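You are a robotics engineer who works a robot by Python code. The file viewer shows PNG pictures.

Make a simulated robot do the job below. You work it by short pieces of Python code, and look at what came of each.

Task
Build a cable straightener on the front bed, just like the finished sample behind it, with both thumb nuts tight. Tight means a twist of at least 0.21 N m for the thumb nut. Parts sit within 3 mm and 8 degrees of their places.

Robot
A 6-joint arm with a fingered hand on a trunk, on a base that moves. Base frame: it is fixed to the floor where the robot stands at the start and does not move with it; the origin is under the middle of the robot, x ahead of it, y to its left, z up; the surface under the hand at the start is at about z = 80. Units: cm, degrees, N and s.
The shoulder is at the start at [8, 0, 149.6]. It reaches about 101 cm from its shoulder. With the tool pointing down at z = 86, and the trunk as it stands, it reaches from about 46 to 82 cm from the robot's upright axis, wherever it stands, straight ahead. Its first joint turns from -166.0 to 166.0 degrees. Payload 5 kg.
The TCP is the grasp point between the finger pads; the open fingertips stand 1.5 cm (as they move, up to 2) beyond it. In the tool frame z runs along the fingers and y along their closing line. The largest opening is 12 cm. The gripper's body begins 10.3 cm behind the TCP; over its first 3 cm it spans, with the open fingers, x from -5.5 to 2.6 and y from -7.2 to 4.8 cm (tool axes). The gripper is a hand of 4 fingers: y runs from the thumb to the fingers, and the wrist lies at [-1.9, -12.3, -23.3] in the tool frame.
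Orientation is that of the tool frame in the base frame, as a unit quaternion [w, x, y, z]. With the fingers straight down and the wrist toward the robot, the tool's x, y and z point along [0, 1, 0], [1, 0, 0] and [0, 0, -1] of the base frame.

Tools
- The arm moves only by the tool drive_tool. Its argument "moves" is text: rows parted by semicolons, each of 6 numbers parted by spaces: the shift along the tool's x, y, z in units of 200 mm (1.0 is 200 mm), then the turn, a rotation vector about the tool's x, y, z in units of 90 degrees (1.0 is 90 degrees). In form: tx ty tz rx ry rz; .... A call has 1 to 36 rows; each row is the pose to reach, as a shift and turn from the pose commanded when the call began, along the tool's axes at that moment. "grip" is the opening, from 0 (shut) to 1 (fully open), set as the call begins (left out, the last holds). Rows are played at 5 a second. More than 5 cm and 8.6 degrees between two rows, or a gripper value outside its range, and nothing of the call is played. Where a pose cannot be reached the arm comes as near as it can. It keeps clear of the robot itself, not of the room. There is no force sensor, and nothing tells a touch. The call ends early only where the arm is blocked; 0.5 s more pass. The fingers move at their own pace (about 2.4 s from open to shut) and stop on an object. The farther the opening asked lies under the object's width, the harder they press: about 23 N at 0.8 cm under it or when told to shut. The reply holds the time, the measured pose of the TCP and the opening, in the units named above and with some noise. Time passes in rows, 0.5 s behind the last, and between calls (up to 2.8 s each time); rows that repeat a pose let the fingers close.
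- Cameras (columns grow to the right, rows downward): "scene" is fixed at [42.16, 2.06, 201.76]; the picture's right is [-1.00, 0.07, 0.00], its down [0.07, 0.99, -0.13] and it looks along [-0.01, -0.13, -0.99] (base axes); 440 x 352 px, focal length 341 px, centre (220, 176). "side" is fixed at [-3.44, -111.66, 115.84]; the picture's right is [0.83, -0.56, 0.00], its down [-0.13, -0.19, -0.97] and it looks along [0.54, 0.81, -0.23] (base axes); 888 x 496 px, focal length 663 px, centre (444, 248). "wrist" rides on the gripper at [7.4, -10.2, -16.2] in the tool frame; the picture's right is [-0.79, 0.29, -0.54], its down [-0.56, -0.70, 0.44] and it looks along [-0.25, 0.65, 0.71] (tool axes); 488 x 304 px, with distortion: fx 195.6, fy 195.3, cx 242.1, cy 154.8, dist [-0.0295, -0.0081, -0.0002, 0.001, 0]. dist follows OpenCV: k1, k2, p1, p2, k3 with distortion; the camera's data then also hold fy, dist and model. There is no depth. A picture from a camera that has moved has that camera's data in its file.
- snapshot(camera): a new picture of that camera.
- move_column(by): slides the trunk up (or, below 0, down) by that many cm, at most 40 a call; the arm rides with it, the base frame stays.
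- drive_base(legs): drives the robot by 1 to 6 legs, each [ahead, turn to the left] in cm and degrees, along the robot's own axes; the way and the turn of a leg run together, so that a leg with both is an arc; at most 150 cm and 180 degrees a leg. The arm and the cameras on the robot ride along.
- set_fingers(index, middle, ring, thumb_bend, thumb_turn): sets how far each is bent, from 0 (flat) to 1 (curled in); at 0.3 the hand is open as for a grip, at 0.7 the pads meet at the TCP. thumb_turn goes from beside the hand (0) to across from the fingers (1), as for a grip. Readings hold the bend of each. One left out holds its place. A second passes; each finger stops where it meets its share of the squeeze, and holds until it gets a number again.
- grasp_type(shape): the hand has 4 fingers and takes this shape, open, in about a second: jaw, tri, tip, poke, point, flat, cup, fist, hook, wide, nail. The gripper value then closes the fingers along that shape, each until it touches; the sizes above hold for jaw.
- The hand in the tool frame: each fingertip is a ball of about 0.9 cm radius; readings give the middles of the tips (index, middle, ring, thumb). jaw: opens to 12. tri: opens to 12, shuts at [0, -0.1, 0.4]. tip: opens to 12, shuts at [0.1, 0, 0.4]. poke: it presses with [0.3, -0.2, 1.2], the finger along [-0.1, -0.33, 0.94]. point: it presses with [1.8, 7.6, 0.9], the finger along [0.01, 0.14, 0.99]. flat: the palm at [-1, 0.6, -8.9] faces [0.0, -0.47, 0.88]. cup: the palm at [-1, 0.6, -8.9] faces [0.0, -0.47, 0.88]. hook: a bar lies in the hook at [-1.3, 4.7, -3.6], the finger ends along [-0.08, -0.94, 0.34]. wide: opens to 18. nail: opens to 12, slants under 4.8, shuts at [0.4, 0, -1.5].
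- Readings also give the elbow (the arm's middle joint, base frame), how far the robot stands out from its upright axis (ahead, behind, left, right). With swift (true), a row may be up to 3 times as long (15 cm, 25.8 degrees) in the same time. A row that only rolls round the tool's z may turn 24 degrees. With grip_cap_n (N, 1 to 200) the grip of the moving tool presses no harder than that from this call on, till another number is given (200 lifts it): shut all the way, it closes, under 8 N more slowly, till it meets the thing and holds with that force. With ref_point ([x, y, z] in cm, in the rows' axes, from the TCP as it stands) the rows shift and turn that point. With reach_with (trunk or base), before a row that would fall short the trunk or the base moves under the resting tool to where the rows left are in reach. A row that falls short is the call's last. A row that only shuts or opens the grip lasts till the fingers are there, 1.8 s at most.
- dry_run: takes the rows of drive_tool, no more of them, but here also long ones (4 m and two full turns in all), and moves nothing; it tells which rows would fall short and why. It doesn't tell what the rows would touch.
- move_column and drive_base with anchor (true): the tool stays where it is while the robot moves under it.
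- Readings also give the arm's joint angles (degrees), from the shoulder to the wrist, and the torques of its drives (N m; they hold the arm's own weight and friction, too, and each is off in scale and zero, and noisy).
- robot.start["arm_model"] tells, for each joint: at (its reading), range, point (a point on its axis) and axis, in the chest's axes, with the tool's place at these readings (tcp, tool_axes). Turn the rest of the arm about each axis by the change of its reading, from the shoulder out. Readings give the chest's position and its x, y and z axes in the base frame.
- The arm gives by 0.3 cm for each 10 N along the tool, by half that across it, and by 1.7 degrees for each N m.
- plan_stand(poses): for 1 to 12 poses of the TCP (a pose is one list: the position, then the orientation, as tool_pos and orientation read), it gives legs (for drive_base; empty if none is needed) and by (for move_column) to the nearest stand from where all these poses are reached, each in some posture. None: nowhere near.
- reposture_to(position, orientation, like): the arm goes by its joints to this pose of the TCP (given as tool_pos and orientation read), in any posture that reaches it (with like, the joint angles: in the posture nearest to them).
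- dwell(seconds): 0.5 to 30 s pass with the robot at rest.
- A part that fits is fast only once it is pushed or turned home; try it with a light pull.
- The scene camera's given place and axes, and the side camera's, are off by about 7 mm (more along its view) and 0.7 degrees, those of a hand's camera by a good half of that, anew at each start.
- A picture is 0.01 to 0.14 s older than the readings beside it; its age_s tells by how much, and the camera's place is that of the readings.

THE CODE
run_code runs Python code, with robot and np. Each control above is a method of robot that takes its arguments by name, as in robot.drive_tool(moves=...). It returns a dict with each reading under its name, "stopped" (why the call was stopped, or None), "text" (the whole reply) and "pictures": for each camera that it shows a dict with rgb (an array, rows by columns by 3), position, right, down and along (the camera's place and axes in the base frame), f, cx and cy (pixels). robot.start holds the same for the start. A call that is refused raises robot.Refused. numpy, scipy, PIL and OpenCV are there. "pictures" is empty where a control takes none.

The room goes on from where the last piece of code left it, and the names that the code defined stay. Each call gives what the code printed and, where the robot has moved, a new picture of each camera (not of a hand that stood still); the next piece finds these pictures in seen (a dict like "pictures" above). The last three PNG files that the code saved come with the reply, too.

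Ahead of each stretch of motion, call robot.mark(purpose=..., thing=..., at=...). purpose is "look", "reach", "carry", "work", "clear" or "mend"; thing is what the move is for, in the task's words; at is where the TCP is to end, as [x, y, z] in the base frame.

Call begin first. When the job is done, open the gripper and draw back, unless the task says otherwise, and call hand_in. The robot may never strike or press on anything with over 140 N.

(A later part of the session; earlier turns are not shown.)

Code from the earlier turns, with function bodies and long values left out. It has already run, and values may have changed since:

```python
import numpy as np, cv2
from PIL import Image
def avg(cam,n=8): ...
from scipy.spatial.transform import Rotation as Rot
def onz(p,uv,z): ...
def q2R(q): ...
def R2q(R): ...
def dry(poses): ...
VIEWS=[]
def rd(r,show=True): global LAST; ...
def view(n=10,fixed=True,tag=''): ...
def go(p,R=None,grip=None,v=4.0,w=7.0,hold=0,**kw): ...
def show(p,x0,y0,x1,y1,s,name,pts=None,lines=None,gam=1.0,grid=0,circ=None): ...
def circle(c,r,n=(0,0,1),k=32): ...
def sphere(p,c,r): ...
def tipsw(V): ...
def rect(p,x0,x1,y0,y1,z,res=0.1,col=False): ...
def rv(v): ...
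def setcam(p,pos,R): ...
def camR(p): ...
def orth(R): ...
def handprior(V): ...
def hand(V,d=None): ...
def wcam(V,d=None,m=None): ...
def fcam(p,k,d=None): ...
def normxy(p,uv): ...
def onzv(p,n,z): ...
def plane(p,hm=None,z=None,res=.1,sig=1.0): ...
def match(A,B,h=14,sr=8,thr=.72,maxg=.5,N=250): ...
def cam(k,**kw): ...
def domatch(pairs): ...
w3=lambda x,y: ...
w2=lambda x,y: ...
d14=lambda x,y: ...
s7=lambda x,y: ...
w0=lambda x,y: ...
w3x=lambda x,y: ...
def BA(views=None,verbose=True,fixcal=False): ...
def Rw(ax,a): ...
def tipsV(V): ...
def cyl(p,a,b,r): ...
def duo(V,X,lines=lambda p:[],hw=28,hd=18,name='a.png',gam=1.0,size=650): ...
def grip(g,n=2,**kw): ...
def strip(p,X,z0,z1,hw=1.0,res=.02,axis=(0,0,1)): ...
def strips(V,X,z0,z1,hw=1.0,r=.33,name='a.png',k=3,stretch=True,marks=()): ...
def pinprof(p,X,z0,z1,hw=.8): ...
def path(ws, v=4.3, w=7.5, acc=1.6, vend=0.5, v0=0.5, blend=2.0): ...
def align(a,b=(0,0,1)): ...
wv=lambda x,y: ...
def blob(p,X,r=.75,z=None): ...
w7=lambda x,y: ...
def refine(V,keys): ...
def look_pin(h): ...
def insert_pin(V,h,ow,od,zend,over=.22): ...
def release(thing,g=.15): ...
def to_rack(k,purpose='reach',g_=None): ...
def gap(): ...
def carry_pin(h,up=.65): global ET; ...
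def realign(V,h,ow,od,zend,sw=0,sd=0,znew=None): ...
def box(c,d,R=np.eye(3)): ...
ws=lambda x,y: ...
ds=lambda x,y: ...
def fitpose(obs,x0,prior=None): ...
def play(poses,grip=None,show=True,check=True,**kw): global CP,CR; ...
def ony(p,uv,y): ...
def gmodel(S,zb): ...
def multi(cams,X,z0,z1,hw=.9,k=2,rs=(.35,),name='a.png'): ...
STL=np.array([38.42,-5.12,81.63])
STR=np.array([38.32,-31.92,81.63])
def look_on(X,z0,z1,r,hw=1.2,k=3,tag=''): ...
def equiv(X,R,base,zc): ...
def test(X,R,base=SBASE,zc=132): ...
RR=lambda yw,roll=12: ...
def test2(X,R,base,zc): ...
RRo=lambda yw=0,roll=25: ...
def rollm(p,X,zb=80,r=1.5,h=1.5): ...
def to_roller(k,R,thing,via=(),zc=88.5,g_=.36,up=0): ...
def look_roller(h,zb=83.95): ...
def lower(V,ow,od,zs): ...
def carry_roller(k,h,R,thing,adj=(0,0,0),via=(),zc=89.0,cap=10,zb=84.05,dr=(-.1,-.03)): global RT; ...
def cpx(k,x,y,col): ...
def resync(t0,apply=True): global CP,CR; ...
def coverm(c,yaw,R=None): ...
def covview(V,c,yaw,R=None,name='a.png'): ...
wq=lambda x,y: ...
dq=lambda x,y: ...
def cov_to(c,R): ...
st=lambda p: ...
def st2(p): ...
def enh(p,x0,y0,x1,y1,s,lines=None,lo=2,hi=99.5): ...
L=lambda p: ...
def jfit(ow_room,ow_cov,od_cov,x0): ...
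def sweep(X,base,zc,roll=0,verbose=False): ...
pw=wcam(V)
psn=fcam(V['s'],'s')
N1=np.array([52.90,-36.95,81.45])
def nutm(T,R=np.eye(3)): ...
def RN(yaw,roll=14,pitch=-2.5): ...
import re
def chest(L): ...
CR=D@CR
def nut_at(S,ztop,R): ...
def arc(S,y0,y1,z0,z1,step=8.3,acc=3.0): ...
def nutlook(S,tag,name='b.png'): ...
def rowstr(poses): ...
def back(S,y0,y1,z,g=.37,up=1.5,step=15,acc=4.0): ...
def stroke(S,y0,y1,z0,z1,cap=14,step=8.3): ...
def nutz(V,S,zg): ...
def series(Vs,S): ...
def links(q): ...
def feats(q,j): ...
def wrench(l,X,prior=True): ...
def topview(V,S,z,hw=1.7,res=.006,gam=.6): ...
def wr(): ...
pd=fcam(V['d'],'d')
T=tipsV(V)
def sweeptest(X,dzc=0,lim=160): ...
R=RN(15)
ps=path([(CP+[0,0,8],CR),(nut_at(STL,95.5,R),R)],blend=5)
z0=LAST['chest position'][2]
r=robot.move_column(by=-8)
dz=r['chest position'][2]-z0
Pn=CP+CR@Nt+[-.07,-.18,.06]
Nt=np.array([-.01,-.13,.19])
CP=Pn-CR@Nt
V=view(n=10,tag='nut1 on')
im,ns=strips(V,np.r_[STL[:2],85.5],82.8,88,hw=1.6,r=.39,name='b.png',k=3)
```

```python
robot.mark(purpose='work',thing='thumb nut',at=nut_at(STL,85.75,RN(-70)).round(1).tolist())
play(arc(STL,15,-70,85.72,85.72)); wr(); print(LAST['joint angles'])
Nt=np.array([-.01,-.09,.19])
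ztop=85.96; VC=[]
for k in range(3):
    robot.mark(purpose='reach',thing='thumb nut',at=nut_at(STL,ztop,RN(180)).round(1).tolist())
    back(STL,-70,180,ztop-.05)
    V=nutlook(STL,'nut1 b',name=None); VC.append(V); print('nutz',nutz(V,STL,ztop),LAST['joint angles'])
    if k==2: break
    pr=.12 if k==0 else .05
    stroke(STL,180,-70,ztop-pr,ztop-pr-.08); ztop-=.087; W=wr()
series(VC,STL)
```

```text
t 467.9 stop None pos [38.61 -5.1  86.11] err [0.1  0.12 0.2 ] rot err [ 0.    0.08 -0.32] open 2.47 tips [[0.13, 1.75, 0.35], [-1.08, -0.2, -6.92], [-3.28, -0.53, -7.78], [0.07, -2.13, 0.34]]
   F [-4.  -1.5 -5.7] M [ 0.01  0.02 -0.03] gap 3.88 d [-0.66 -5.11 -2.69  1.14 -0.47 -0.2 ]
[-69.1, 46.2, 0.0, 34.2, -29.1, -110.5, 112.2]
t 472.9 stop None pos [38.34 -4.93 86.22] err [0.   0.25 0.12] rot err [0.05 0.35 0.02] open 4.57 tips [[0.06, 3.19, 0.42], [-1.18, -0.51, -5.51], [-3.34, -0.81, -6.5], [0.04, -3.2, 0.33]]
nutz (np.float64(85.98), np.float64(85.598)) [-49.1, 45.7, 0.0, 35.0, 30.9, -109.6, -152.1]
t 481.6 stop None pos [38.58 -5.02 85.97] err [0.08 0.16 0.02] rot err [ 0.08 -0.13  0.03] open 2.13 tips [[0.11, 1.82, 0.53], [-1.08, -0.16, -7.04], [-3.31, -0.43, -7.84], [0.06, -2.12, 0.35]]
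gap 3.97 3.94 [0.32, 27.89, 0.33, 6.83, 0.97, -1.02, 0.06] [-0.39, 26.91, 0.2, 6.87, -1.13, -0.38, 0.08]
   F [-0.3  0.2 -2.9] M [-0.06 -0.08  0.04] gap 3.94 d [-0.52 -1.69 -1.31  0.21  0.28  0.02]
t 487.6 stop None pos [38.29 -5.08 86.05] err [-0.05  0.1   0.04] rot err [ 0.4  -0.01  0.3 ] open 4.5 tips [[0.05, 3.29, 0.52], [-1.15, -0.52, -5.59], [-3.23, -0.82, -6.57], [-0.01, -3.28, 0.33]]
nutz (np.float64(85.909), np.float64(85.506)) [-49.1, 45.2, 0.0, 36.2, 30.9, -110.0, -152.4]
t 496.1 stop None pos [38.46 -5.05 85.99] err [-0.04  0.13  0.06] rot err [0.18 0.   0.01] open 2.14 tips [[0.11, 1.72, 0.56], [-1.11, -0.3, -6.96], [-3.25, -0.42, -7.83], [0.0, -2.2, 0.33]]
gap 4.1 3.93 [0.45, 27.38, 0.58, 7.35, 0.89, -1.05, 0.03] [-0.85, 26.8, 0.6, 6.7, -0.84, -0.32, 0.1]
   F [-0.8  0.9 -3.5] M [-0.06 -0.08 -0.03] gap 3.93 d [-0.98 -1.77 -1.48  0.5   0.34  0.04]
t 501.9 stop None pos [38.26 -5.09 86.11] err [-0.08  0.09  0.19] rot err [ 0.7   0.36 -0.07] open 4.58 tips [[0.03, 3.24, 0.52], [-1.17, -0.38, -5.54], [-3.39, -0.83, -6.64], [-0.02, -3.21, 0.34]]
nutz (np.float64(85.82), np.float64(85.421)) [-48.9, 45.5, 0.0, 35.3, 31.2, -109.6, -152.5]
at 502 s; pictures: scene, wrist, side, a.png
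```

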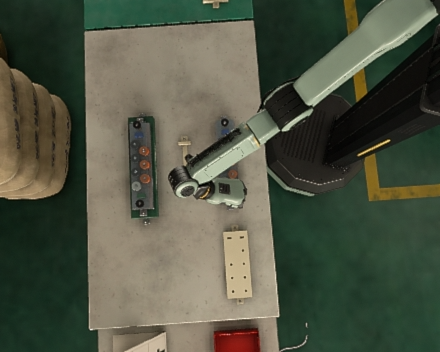

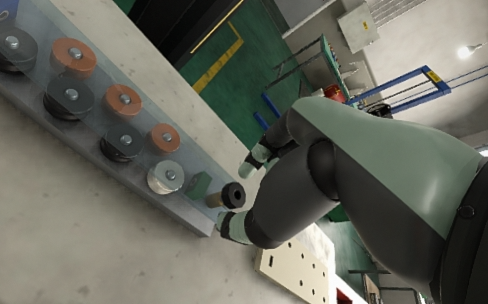

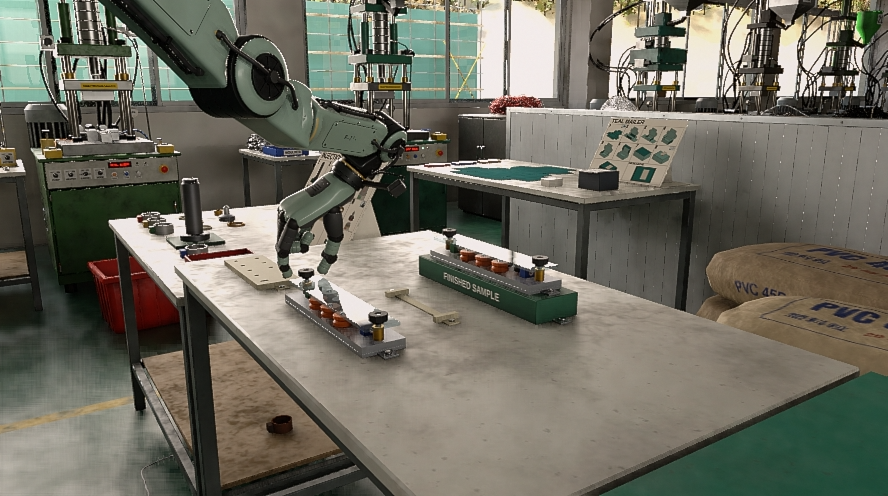

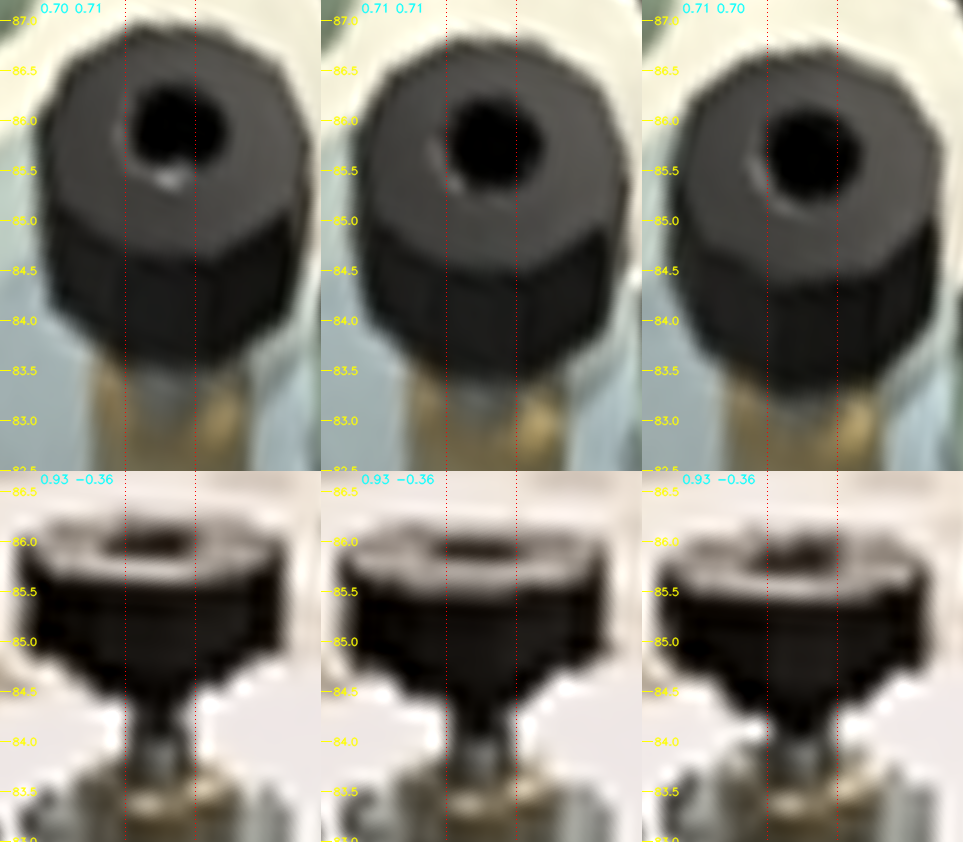

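```python
ztop=85.80
for k in range(3):
    stroke(STL,180,-70,ztop-.03,ztop-.09); ztop-=.087; W=wr()
    if W[5]<-.2: print('resistance'); break
    robot.mark(purpose='reach',thing='thumb nut',at=nut_at(STL,ztop,RN(180)).round(1).tolist())
    back(STL,-70,180,ztop-.03)
    V=nutlook(STL,'nut1 b',name=None); VC.append(V); zz=nutz(V,STL,ztop); print('nutz',zz)
    if zz[0]>ztop+.09: print('lagging'); break
series(VC[-4:],STL)
```

```text
t 510.9 stop None pos [38.46 -5.06 86.01] err [-0.04  0.12  0.11] rot err [ 0.29  0.02 -0.  ] open 2.06 tips [[0.05, 1.79, 0.53], [-1.18, -0.28, -6.89], [-3.27, -0.48, -7.81], [0.1, -2.24, 0.37]]
gap 3.96 4.03 [0.5, 26.76, 0.57, 7.15, 0.86, -1.07, 0.07] [-0.59, 27.65, 0.36, 7.45, -0.67, -0.08, 0.11]
   F [-0.1  1.9 -3.5] M [ 0.    0.01 -0.09] gap 4.03 d [-0.72 -0.9  -0.74  0.67  0.57  0.05]
t 516.8 stop None pos [38.32 -5.04 85.87] err [-0.02  0.14  0.  ] rot err [0.14 0.08 0.23] open 4.53 tips [[0.06, 3.16, 0.46], [-1.12, -0.38, -5.62], [-3.35, -0.74, -6.5], [0.01, -3.35, 0.34]]
nutz (np.float64(85.734), np.float64(85.333))
t 525.0 stop None pos [38.41 -5.14 85.95] err [-0.09  0.04  0.14] rot err [ 0.39 -0.08 -0.24] open 2.05 tips [[0.21, 1.67, 0.48], [-1.11, -0.2, -6.89], [-3.31, -0.5, -7.77], [0.05, -2.16, 0.33]]
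gap 4.14 3.84 [0.47, 27.25, 0.22, 7.35, 0.67, -0.66, 0.04] [-1.32, 27.93, 0.59, 7.58, -0.32, 0.01, 0.06]
   F [-0.8  3.1 -3.6] M [ 0.01  0.03 -0.08] gap 3.84 d [-1.45 -0.57 -0.61  1.02  0.66 -0.  ]
t 531.1 stop None pos [38.28 -4.99 85.95] err [-0.06  0.19  0.17] rot err [0.06 0.35 0.1 ] open 4.49 tips [[0.0, 3.12, 0.53], [-1.18, -0.51, -5.58], [-3.29, -0.88, -6.64], [-0.02, -3.15, 0.37]]
nutz (np.float64(85.656), np.float64(85.245))
t 539.8 stop None pos [38.49 -5.11 85.76] err [-0.01  0.07  0.04] rot err [ 0.29 -0.1  -0.11] open 2.34 tips [[0.22, 1.73, 0.49], [-1.05, -0.27, -6.94], [-3.37, -0.51, -7.82], [0.12, -2.23, 0.28]]
gap 4.01 3.97 [1.01, 28.04, 0.47, 7.75, 0.67, -0.67, 0.1] [-1.45, 29.5, 0.5, 7.68, -0.47, -0.56, 0.06]
   F [-1.8  2.8 -0.4] M [ 0.01  0.03 -0.15] gap 3.97 d [-1.58  0.98 -0.51  0.87  0.09 -0.  ]
t 545.8 stop None pos [38.38 -4.98 85.78] err [0.04 0.2  0.09] rot err [0.64 0.58 0.2 ] open 4.21 tips [[0.09, 3.16, 0.53], [-1.11, -0.47, -5.63], [-3.26, -0.78, -6.48], [0.01, -3.24, 0.39]]
nutz (np.float64(85.553), np.float64(85.185))
at 546 s; pictures: scene, wrist, side, a.png
```

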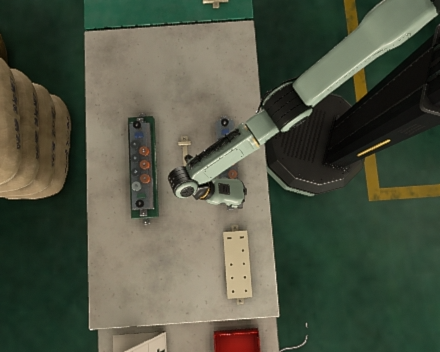

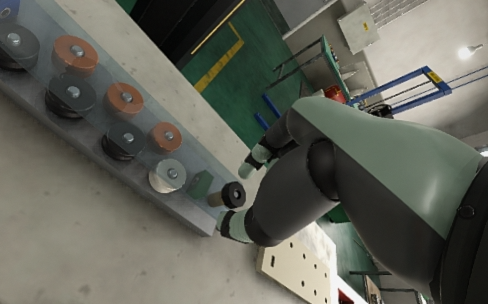

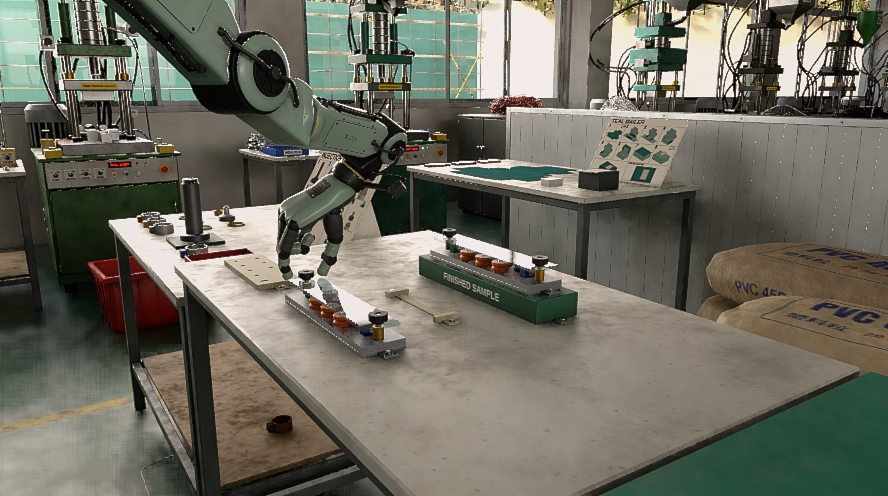

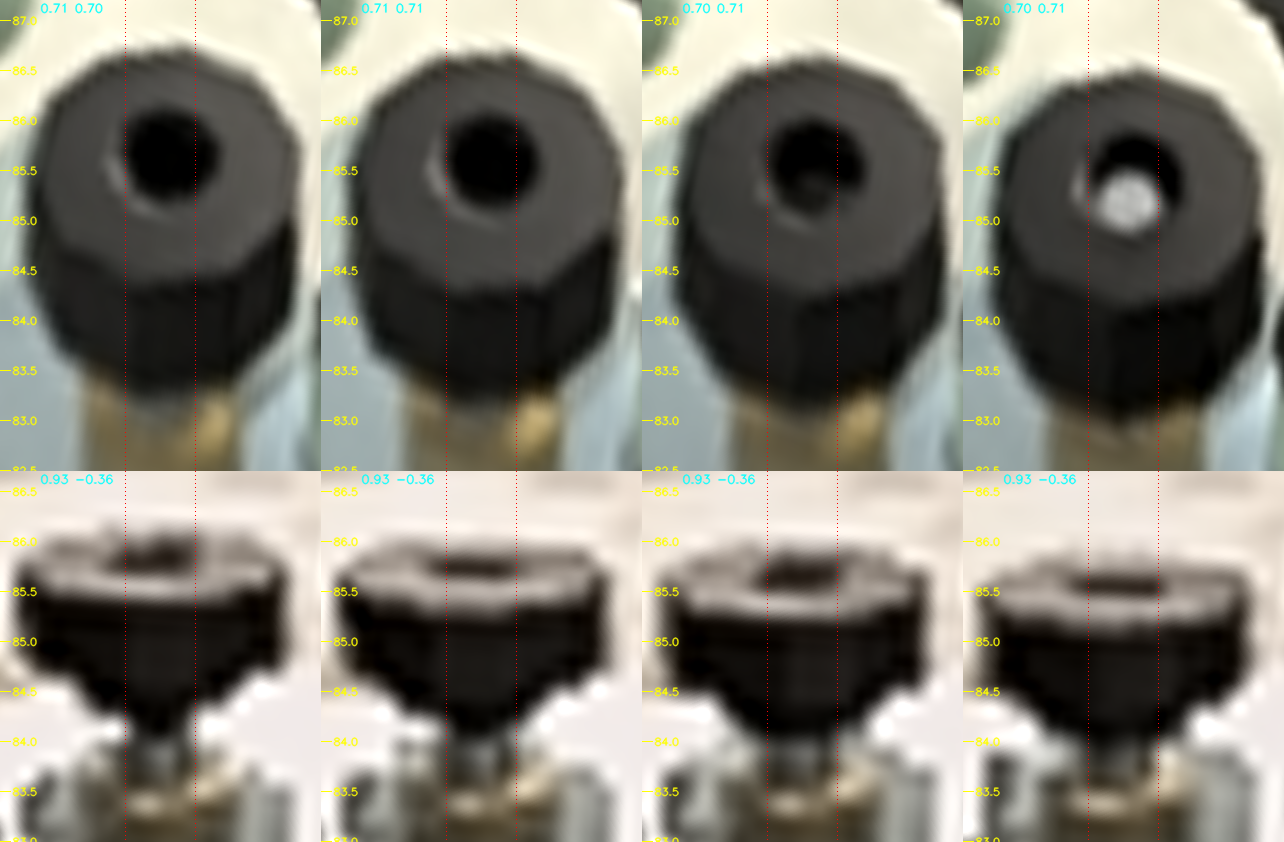

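```python
ztop=85.50
robot.mark(purpose='work',thing='thumb nut',at=nut_at(STL,ztop,RN(40)).round(1).tolist())
grip(0,1,grip_cap_n=200); wr(); y=180; ims=[]
def rz(): return np.degrees(Rot.from_matrix(q2R(LAST['orientation'])@CR.T).as_rotvec())[2]
for y1 in (105,80,55,30,5,-20,-45):
    play(arc(STL,y,y1,ztop,ztop,step=7)); y=y1; W=wr(); print('yaw',y,'rz',round(rz(),2))
    V=view(n=10,fixed=False,tag='tight'); ims.append(topview(V,STL,85.48,res=.012,gam=.5))
    if W[5]<-.19 or rz()>.5: break
Image.fromarray(np.hstack(ims[-4:])).save('a.png')
```

```text
t 547.5 stop None pos [38.36 -5.03 85.77] err [0.02 0.15 0.08] rot err [ 0.31  0.46 -0.13] open 2.0 tips [[0.15, 1.88, 0.44], [-1.1, -0.37, -6.5], [-3.33, -0.84, -7.31], [-0.18, -2.2, 0.31]]
   F [-0.6  0.7  1.1] M [0.05 0.02 0.03] gap 4.1 d [-0.38  0.49 -0.14  0.39 -0.14 -0.08]
t 550.4 stop None pos [38.46 -4.96 85.86] err [0.11 0.1  0.17] rot err [ 0.28  0.39 -0.18] open 1.92 tips [[0.28, 1.69, 0.49], [-1.12, -0.18, -6.99], [-3.28, -0.38, -7.79], [-0.11, -2.1, 0.26]]
   F [-1.8 -0.2  1.2] M [-0.06 -0.01 -0.02] gap 3.82 d [-0.82  0.21  0.31  0.24 -0.4   0.11]
yaw 105 rz -0.18
t 551.9 stop None pos [38.49 -4.94 85.78] err [0.11 0.09 0.09] rot err [0.46 0.34 0.31] open 1.89 tips [[0.28, 1.69, 0.49], [-1.12, -0.18, -6.99], [-3.28, -0.38, -7.79], [-0.11, -2.1, 0.26]]
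   F [-3.   0.4  1.9] M [-0.07 -0.01 -0.05] gap 3.82 d [-1.46  0.44  0.39  0.53 -0.45  0.17]
yaw 80 rz 0.31
t 553.3 stop None pos [38.49 -4.96 85.78] err [0.07 0.06 0.09] rot err [0.41 0.2  0.15] open 1.89 tips [[0.28, 1.69, 0.49], [-1.12, -0.18, -6.99], [-3.28, -0.38, -7.79], [0.0, -2.16, 0.34]]
   F [-4.9 -0.3  3.5] M [-0.03  0.   -0.21] gap 3.86 d [-1.51 -0.02  0.79  0.66 -0.47  0.29]
yaw 55 rz 0.15
at 553 s; pictures: scene, wrist, side, a.png
```

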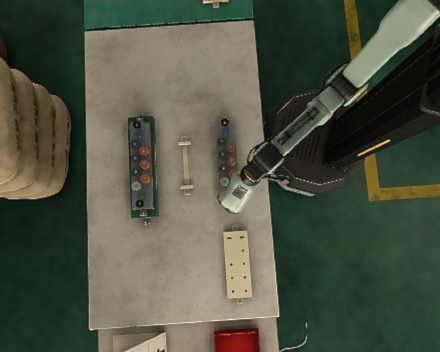

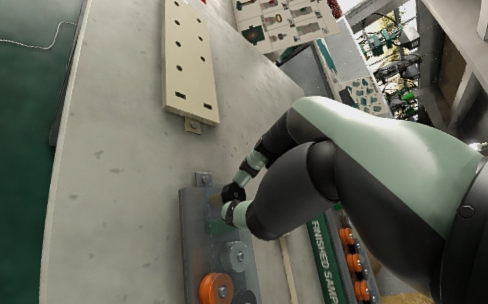

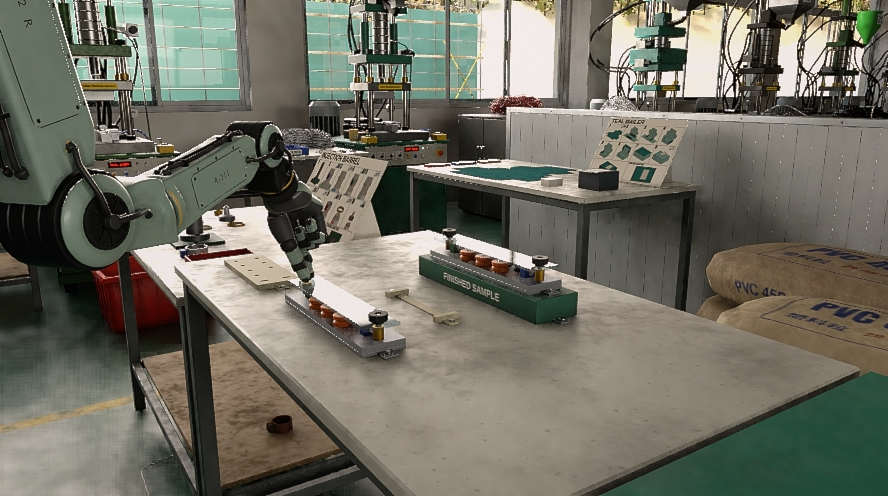

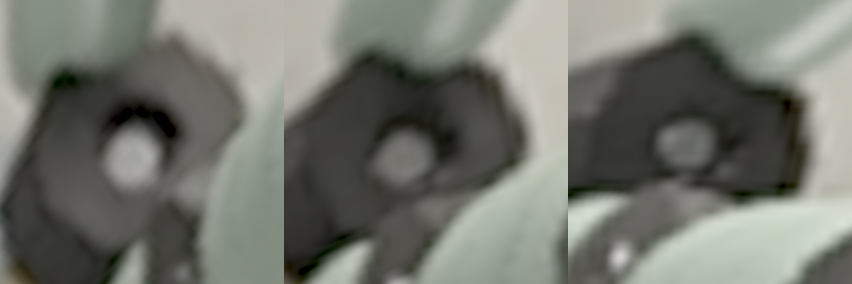

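```python
for y1 in (37,19,1,-17,-35):
    play(arc(STL,y,y1,ztop,ztop,step=7)); y=y1; W=wr(); print('yaw',y,'rz',round(rz(),2))
    V=view(n=10,fixed=False,tag='tight'); ims.append(topview(V,STL,85.48,res=.012,gam=.5))
    if W[5]<-.3 or (W[5]<-.2 and rz()>.45): break
Image.fromarray(np.hstack(ims[-4:])).save('a.png')
```

```text
t 554.6 stop None pos [38.53 -4.96 85.79] err [0.08 0.07 0.1 ] rot err [0.58 0.19 0.21] open 1.89 tips [[0.28, 1.69, 0.49], [-1.12, -0.18, -6.99], [-3.28, -0.38, -7.79], [0.0, -2.16, 0.34]]
   F [-2.8  2.1  2.5] M [-0.02  0.02 -0.17] gap 3.86 d [-1.74  1.75  0.73  0.69  0.15  0.27]
yaw 37 rz 0.21
t 555.8 stop None pos [38.52 -4.96 85.78] err [0.04 0.08 0.09] rot err [0.45 0.12 0.58] open 1.89 tips [[0.28, 1.69, 0.49], [-1.12, -0.18, -6.99], [-3.28, -0.38, -7.79], [0.0, -2.16, 0.34]]
   F [-2.9  1.   1. ] M [-0.05 -0.04 -0.25] gap 3.86 d [-1.5   0.06 -0.4   0.4  -0.25  0.21]
yaw 19 rz 0.58
at 556 s; pictures: scene, wrist, side, a.png
```

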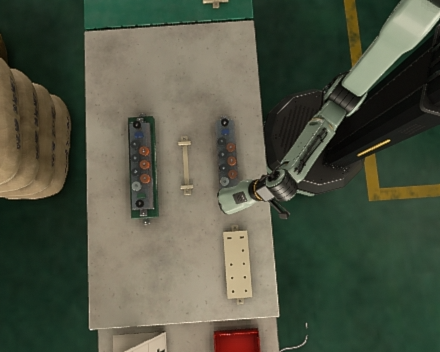

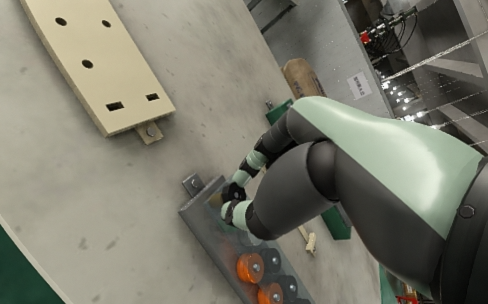

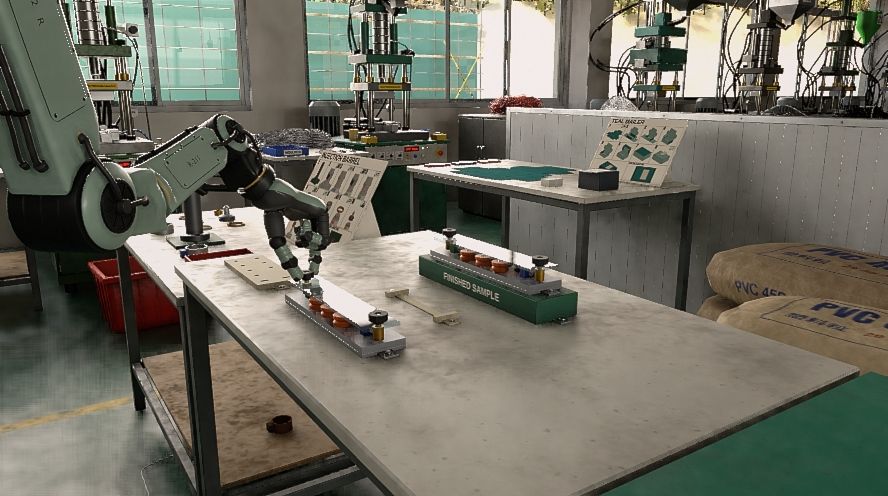

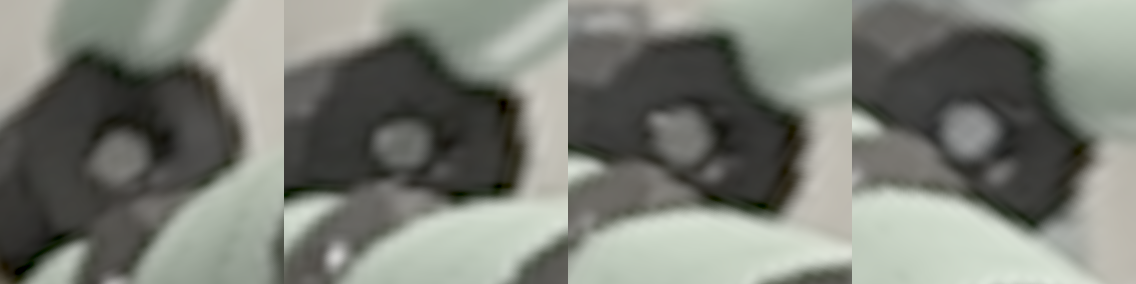

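```python
for y1 in (-3,-20,-35):
    play(arc(STL,y,y1,ztop,ztop,step=6)); y=y1; W=wr(); print('yaw',y,'rz',round(rz(),2))
    V=view(n=10,fixed=False,tag='tight'); ims.append(topview(V,STL,85.48,res=.012,gam=.5))
    if W[5]<-.33 and rz()>.5: break
Ws=[W]
for k in range(2):
    rd(robot.dwell(seconds=.5),False); Ws.append(wr())
print(np.mean(Ws,0).round(2))
Image.fromarray(np.hstack(ims[-4:])).save('a.png')
```

```text
t 557.2 stop None pos [38.54 -4.98 85.79] err [0.04 0.09 0.1 ] rot err [0.   0.12 0.27] open 1.89 tips [[0.28, 1.69, 0.49], [-1.12, -0.18, -6.99], [-3.28, -0.38, -7.79], [0.14, -2.09, 0.31]]
   F [-1.9  0.7 -0.8] M [-0.02 -0.01 -0.33] gap 3.79 d [-0.73 -0.64 -0.74  0.45 -0.4   0.24]
yaw -3 rz 0.27
t 558.3 stop None pos [38.54 -4.99 85.79] err [0.02 0.11 0.1 ] rot err [0.34 0.07 0.27] open 1.89 tips [[0.28, 1.69, 0.49], [-1.12, -0.18, -6.99], [-3.28, -0.38, -7.79], [0.14, -2.09, 0.31]]
   F [-1.9  0.7 -1.2] M [-0.03 -0.04 -0.3 ] gap 3.79 d [-0.83 -0.93 -1.05  0.47 -0.39  0.2 ]
yaw -20 rz 0.27
t 559.3 stop None pos [38.51 -5.07 85.83] err [-0.01  0.05  0.14] rot err [0.1  0.12 0.9 ] open 1.89 tips [[0.28, 1.69, 0.49], [-1.12, -0.18, -6.99], [-3.28, -0.38, -7.79], [0.14, -2.09, 0.31]]
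   F [-1.3  1.  -3.4] M [ 0.01  0.02 -0.41] gap 3.79 d [-0.38 -1.67 -1.08  0.82 -0.27  0.28]
yaw -35 rz 0.9
   F [-1.1  0.9 -2.2] M [-0.02 -0.04 -0.29] gap 3.79 d [-0.66 -1.51 -0.73  0.53 -0.16  0.22]
   F [-0.7  0.6 -2.8] M [ 0.    0.02 -0.29] gap 3.79 d [-0.19 -1.28 -0.94  0.59 -0.16  0.2 ]
[-1.05  0.83 -2.8  -0.   -0.   -0.33]
at 560 s; pictures: scene, wrist, side, a.png
```

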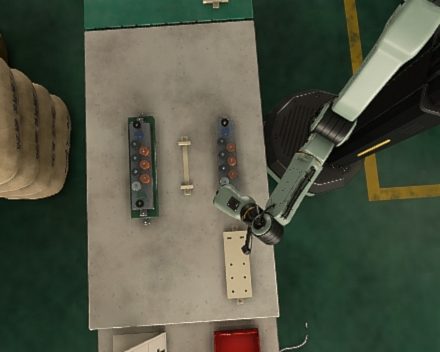

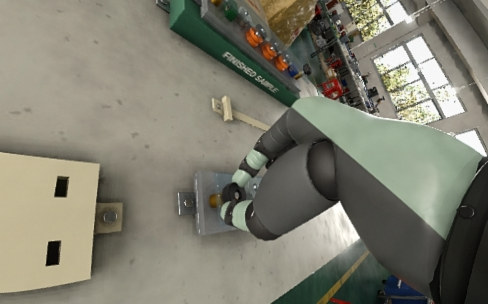

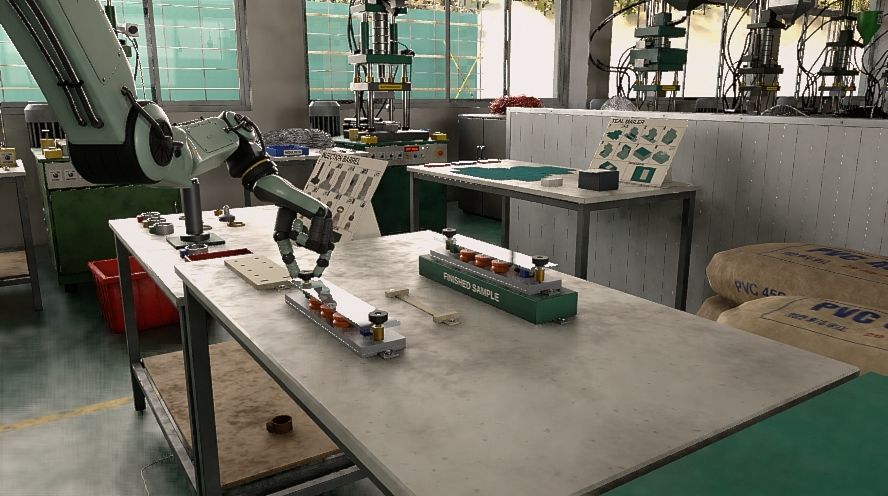

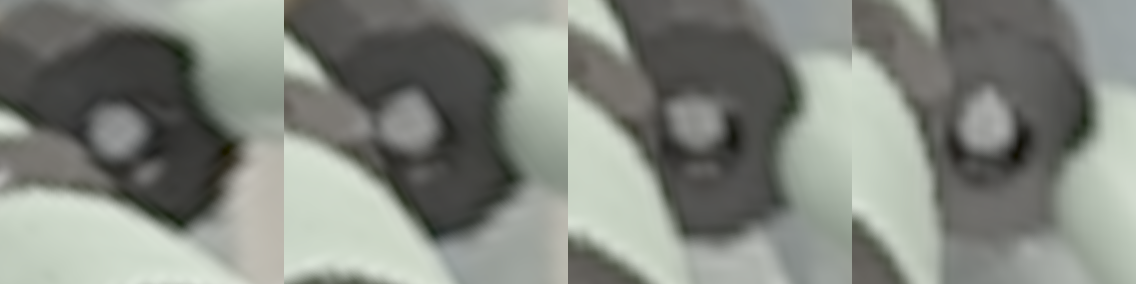

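```python
play(arc(STL,y,-60,ztop,ztop,step=6)); y=-60; Ws=[wr()]; print('rz',round(rz(),2))
for k in range(2):
    rd(robot.dwell(seconds=.5),False); Ws.append(wr())
print(np.mean(Ws,0).round(2))
V=view(n=10,fixed=False,tag='tight'); ims.append(topview(V,STL,85.48,res=.012,gam=.5))
Vt=[v for v in VIEWS if v['tag']=='tight']
Image.fromarray(np.hstack([show(v['w'],215,172,255,212,6,None,gam=.5) for v in Vt[-5:]])).save('a.png')
```

```text
t 562.0 stop None pos [39.1  -5.53 85.67] err [ 0.59 -0.37 -0.02] rot err [-0.01 -0.26 -0.14] open 1.54 tips [[0.33, 1.0, 0.28], [-1.12, -0.18, -6.99], [-3.28, -0.38, -7.79], [1.38, 0.45, -0.52]]
   F [-17.6   4.2   3.1] M [ 0.01  0.04 -0.17] gap 1.43 d [-7.75 -2.43 -2.19  3.66 -2.89 -0.71]
rz -0.14
   F [-25.3   5.    2.1] M [ 0.03  0.07 -0.13] gap 1.11 d [-10.76  -5.59  -3.41   5.39  -4.1   -1.13]
   F [-20.6   8.6  -2.9] M [0. 0. 0.] gap 1.04 d [-10.98  -5.57  -2.6    5.43  -2.15  -0.93]
[-21.16   5.94   0.74   0.01   0.03  -0.1 ]
at 563 s; pictures: scene, wrist, side, a.png
```

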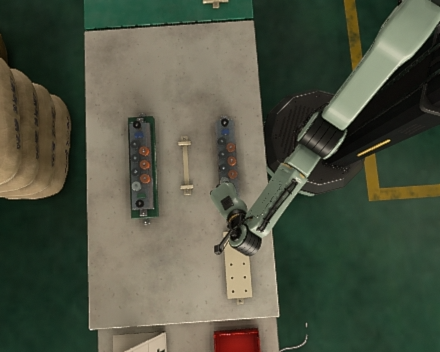

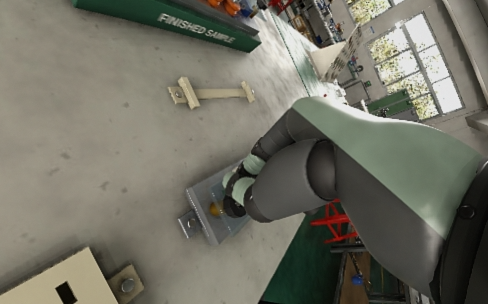

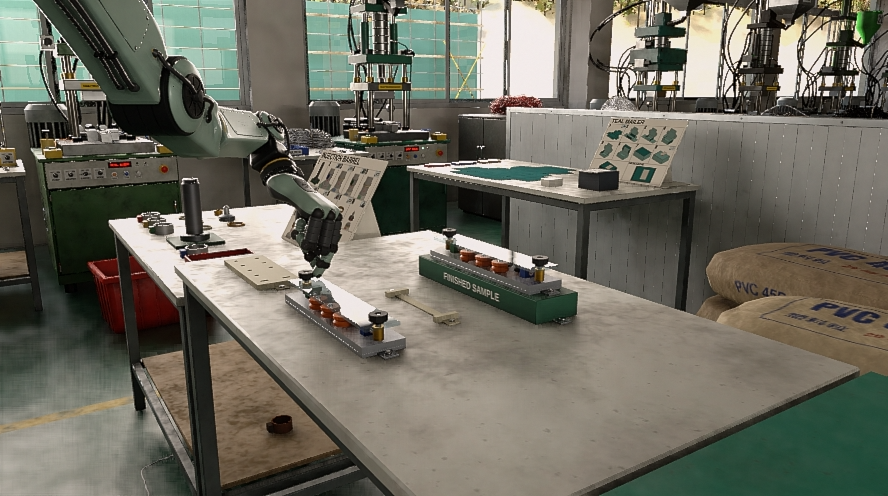

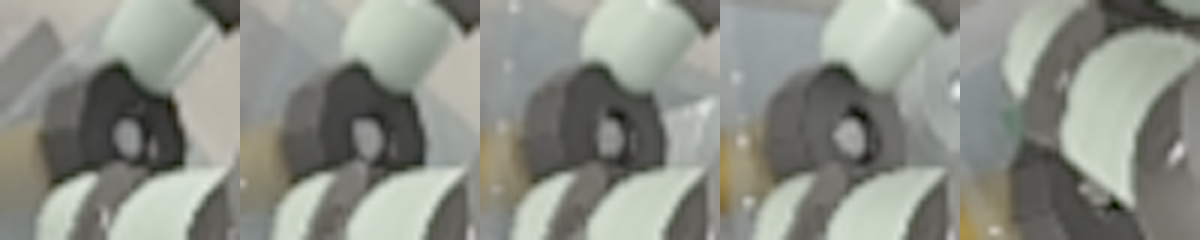

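```python
V=view(n=10,tag='slip'); T=tipsV(V); print(T,T[[0,3],:2]-STL[:2],hand(V)[0],CP,LAST['fingertips'])
duo(V,np.r_[STL[:2],85.5],lambda p:nutm(np.r_[STL[:2],85.48])[:3]+[(l,(0,255,0)) for l in (sphere(p,T[0],.85),sphere(p,T[3],.93))],hw=40,hd=27,gam=.7)
```

```text
[[40.11 -5.86 85.33]
 [39.59 -4.63 92.88]
 [37.81 -5.34 94.16]
 [40.69 -5.15 85.83]] [[ 1.69 -0.74]
 [ 2.27 -0.03]] [39.34 -5.37 85.84] [38.51 -5.16 85.69] [[0.55, 0.78, 0.43], [-1.12, -0.18, -6.99], [-3.28, -0.38, -7.79], [1.25, 0.48, -0.28]]
at 563 s; pictures: a.png
```

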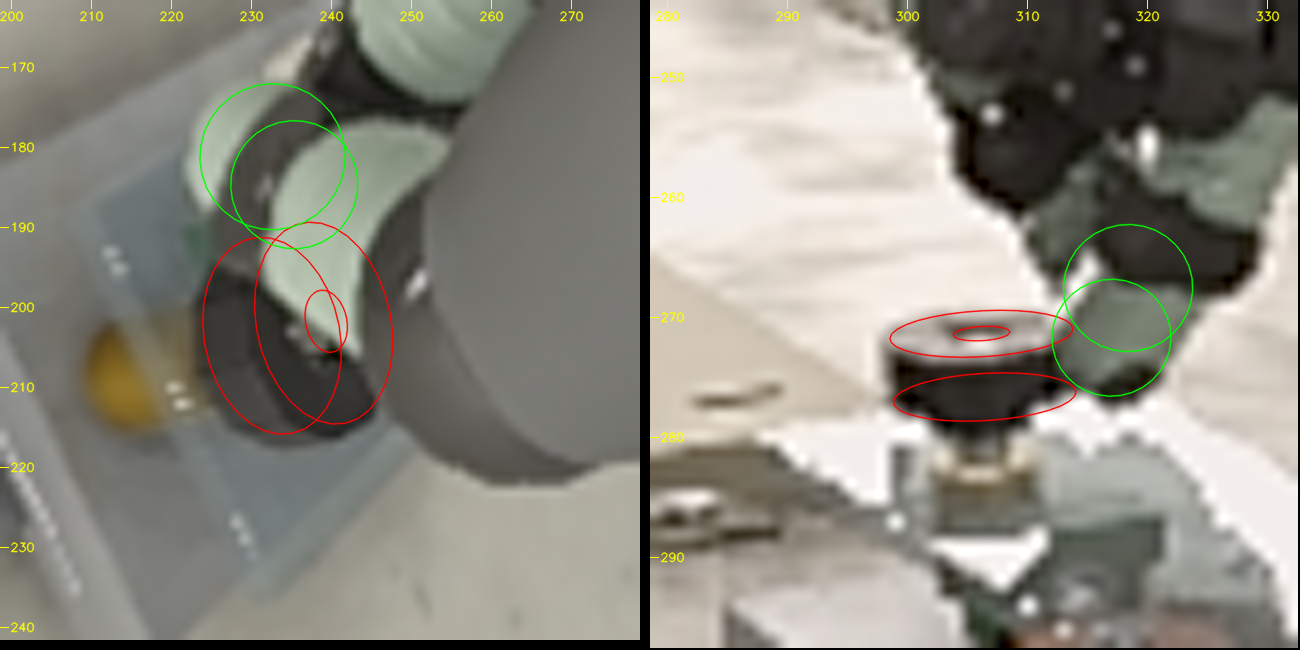

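```python
robot.mark(purpose='mend',thing='thumb nut',at=(CP+[2.3,-.55,3.4]).round(1).tolist())
P_=CP.copy()
play([(P_+d,CR) for d in ([.5,-.12,0],[1.1,-.28,.1],[1.7,-.42,.5],[2.1,-.5,1.4],[2.3,-.55,2.6],[2.3,-.55,3.4])]); wr()
grip(.4,1)
V=view(n=24,tag='after slip'); V['d']=avg('side',8)
Image.fromarray(np.hstack([topview(v,STL,85.48,res=.008,gam=.5) for v in (Vt[-3],Vt[-2],V)])).save('a.png')
im,ns=strips(V,np.r_[STL[:2],85.5],82,87,hw=1.8,r=.39,name='b.png',k=3)
```

```text
t 564.7 stop None pos [40.69 -5.51 89.22] err [-0.12  0.2   0.13] rot err [ 0.24  0.17 -0.06] open 0.0 tips [[0.24, 0.64, 0.39], [-1.16, -0.43, -5.99], [-3.25, -0.79, -7.01], [0.0, -0.63, 0.34]]
   F [-0.3 -0.3 -1.4] M [-0.04 -0.05 -0.06] gap 1.29 d [-0.14 -0.82 -1.32  0.07 -0.04  0.06]
t 565.9 stop None pos [40.7  -5.5  89.22] err [-0.11  0.21  0.13] rot err [ 0.24  0.17 -0.06] open 4.81 tips [[0.02, 3.29, 0.59], [-1.21, -0.35, -5.6], [-3.41, -0.81, -6.58], [0.06, -3.34, 0.31]]
at 566 s; pictures: scene, wrist, side, a.png, b.png
```

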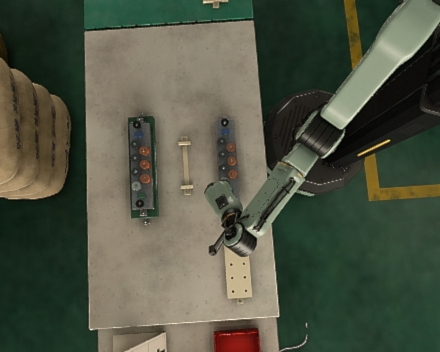

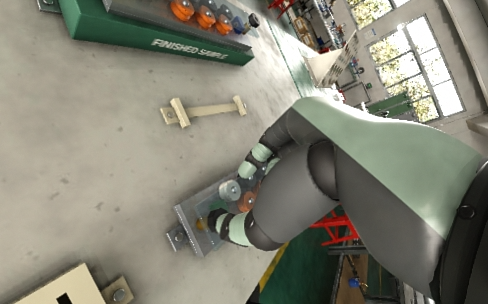

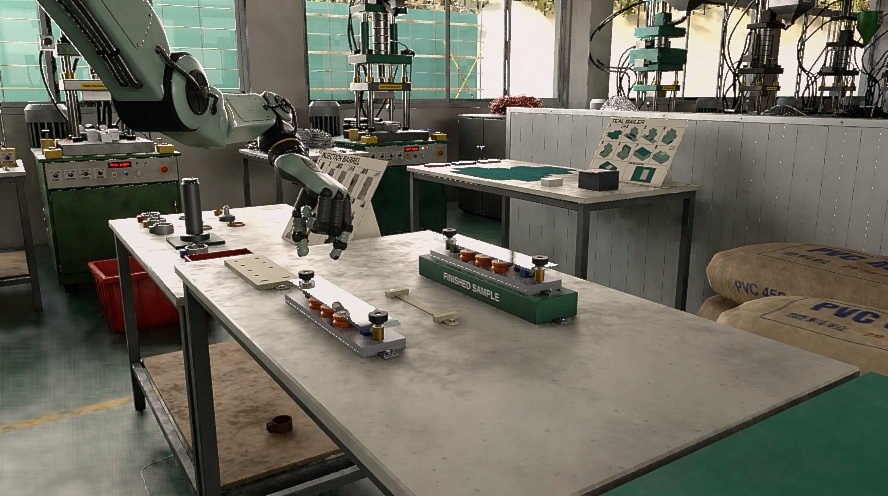

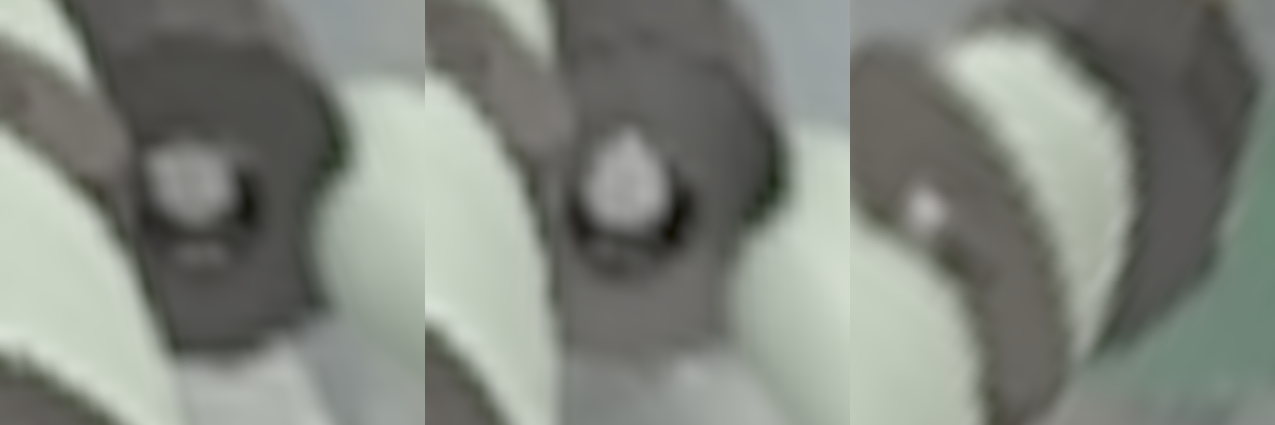

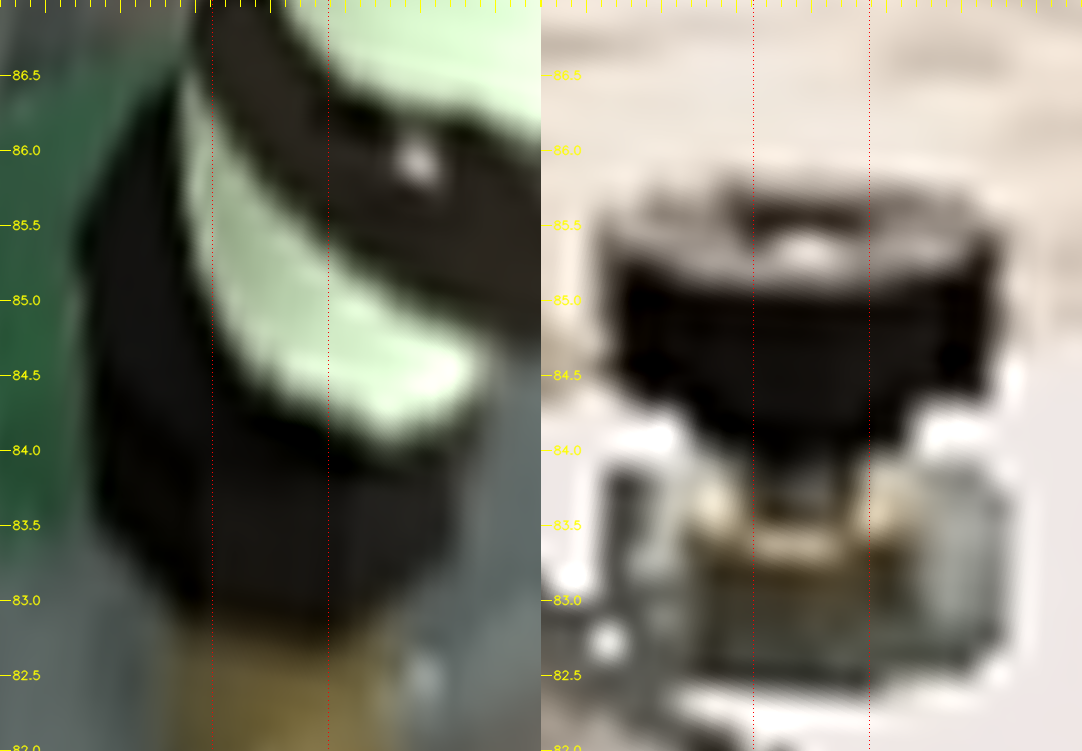

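```python
robot.mark(purpose='clear',thing='thumb nut',at=[34,-14,100])
grip(1,1)
V=view(n=24,tag='after slip open'); V['d']=avg('side',8)
def deca(S,ph,z=85.48,r=1.33):
    a=np.radians(ph+36*np.arange(11)); top=np.c_[S[0]+r*np.cos(a),S[1]+r*np.sin(a),np.full(11,z)]
    return [top,top-[0,0,.9]]
Image.fromarray(np.hstack([topview(v,STL,z,res=.008,gam=.5) for v,z in ((VC[-1],85.55),(Vt[-2],85.48),(V,85.48))])).save('a.png')
```

```text
t 571.0 stop None pos [40.69 -5.5  89.22] err [-0.12  0.21  0.13] rot err [ 0.24  0.17 -0.06] open 11.52 tips [[-0.08, 6.93, 0.28], [-1.21, -0.35, -5.6], [-3.41, -0.81, -6.58], [0.04, -6.95, 0.32]]
at 571 s; pictures: scene, wrist, side, a.png
```

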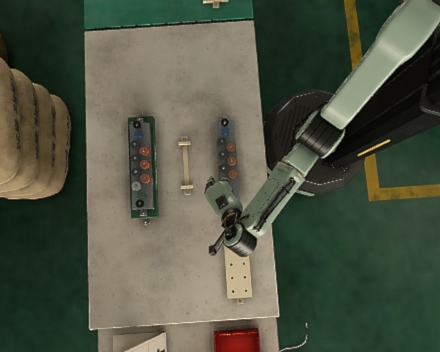

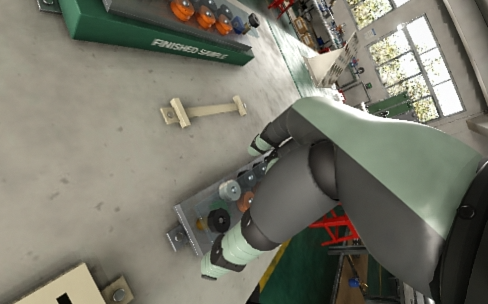

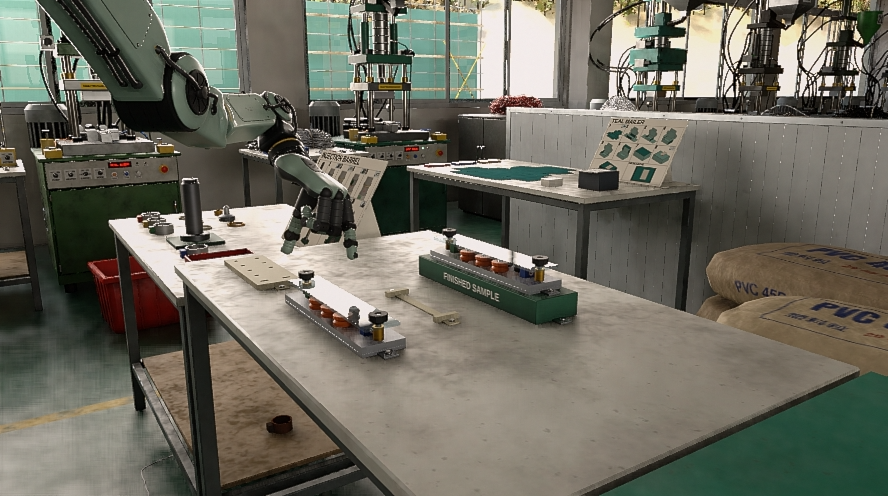

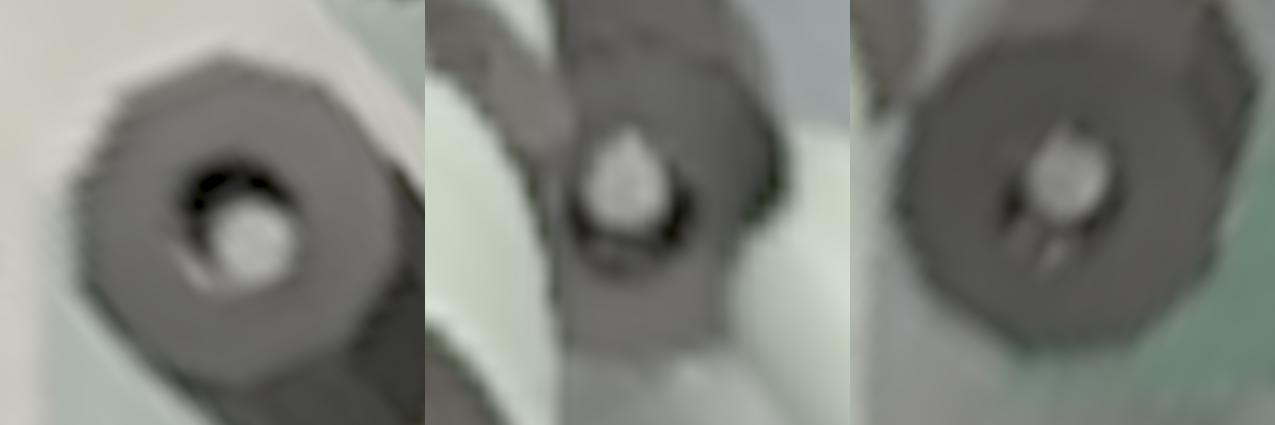

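```python
Pf=np.array([30,-12,103.]); Rf=RN(-15)
robot.mark(purpose='clear',thing='cable straightener',at=Pf.tolist())
play(path([(CP+[0,0,7],CR),(Pf,Rf)],blend=5))
V=view(n=16,tag='final'); V['d']=avg('side',12); V['s']=avg('scene',12)
pd=fcam(V['d'],'d'); psn=fcam(V['s'],'s'); pw=wcam(V)
show(pd,275,215,590,370,4,'a.png',gam=.8)
show(psn,115,100,260,235,8,'b.png',gam=.8)
show(pw,0,0,488,304,3,'c.png',gam=.8)
```

```text
Traceback (most recent call last):
  File "code149", line 3, in <module>
    play(path([(CP+[0,0,7],CR),(Pf,Rf)],blend=5))
    ~~~~^^^^^^^^^^^^^^^^^^^^^^^^^^^^^^^^^^^^^^^^^
  File "code49", line 8, in play
    if not t.startswith('every row'): raise RuntimeError(t)
                                      ^^^^^^^^^^^^^^^^^^^^^
RuntimeError: would fall short: row 2, 3, 4, 5, 6, 7, 8, 9, 10, 11, 12 (row 2: joint 5 at its end (1 is at the shoulder); short by 0.5 cm and 0.0 degrees; the last pose is in reach with the trunk moved by 5.0 cm; with reach_with the robot looks for a place from which the rows are in reach)
fingertips at the last pose, as now bent (base frame): [[36.7, -13.8, 103.1], [29.5, -11.6, 108.8], [28.5, -13.2, 110.2], [23.3, -10.2, 102.6]]
at 571 s; pictures: scene, wrist, side
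```

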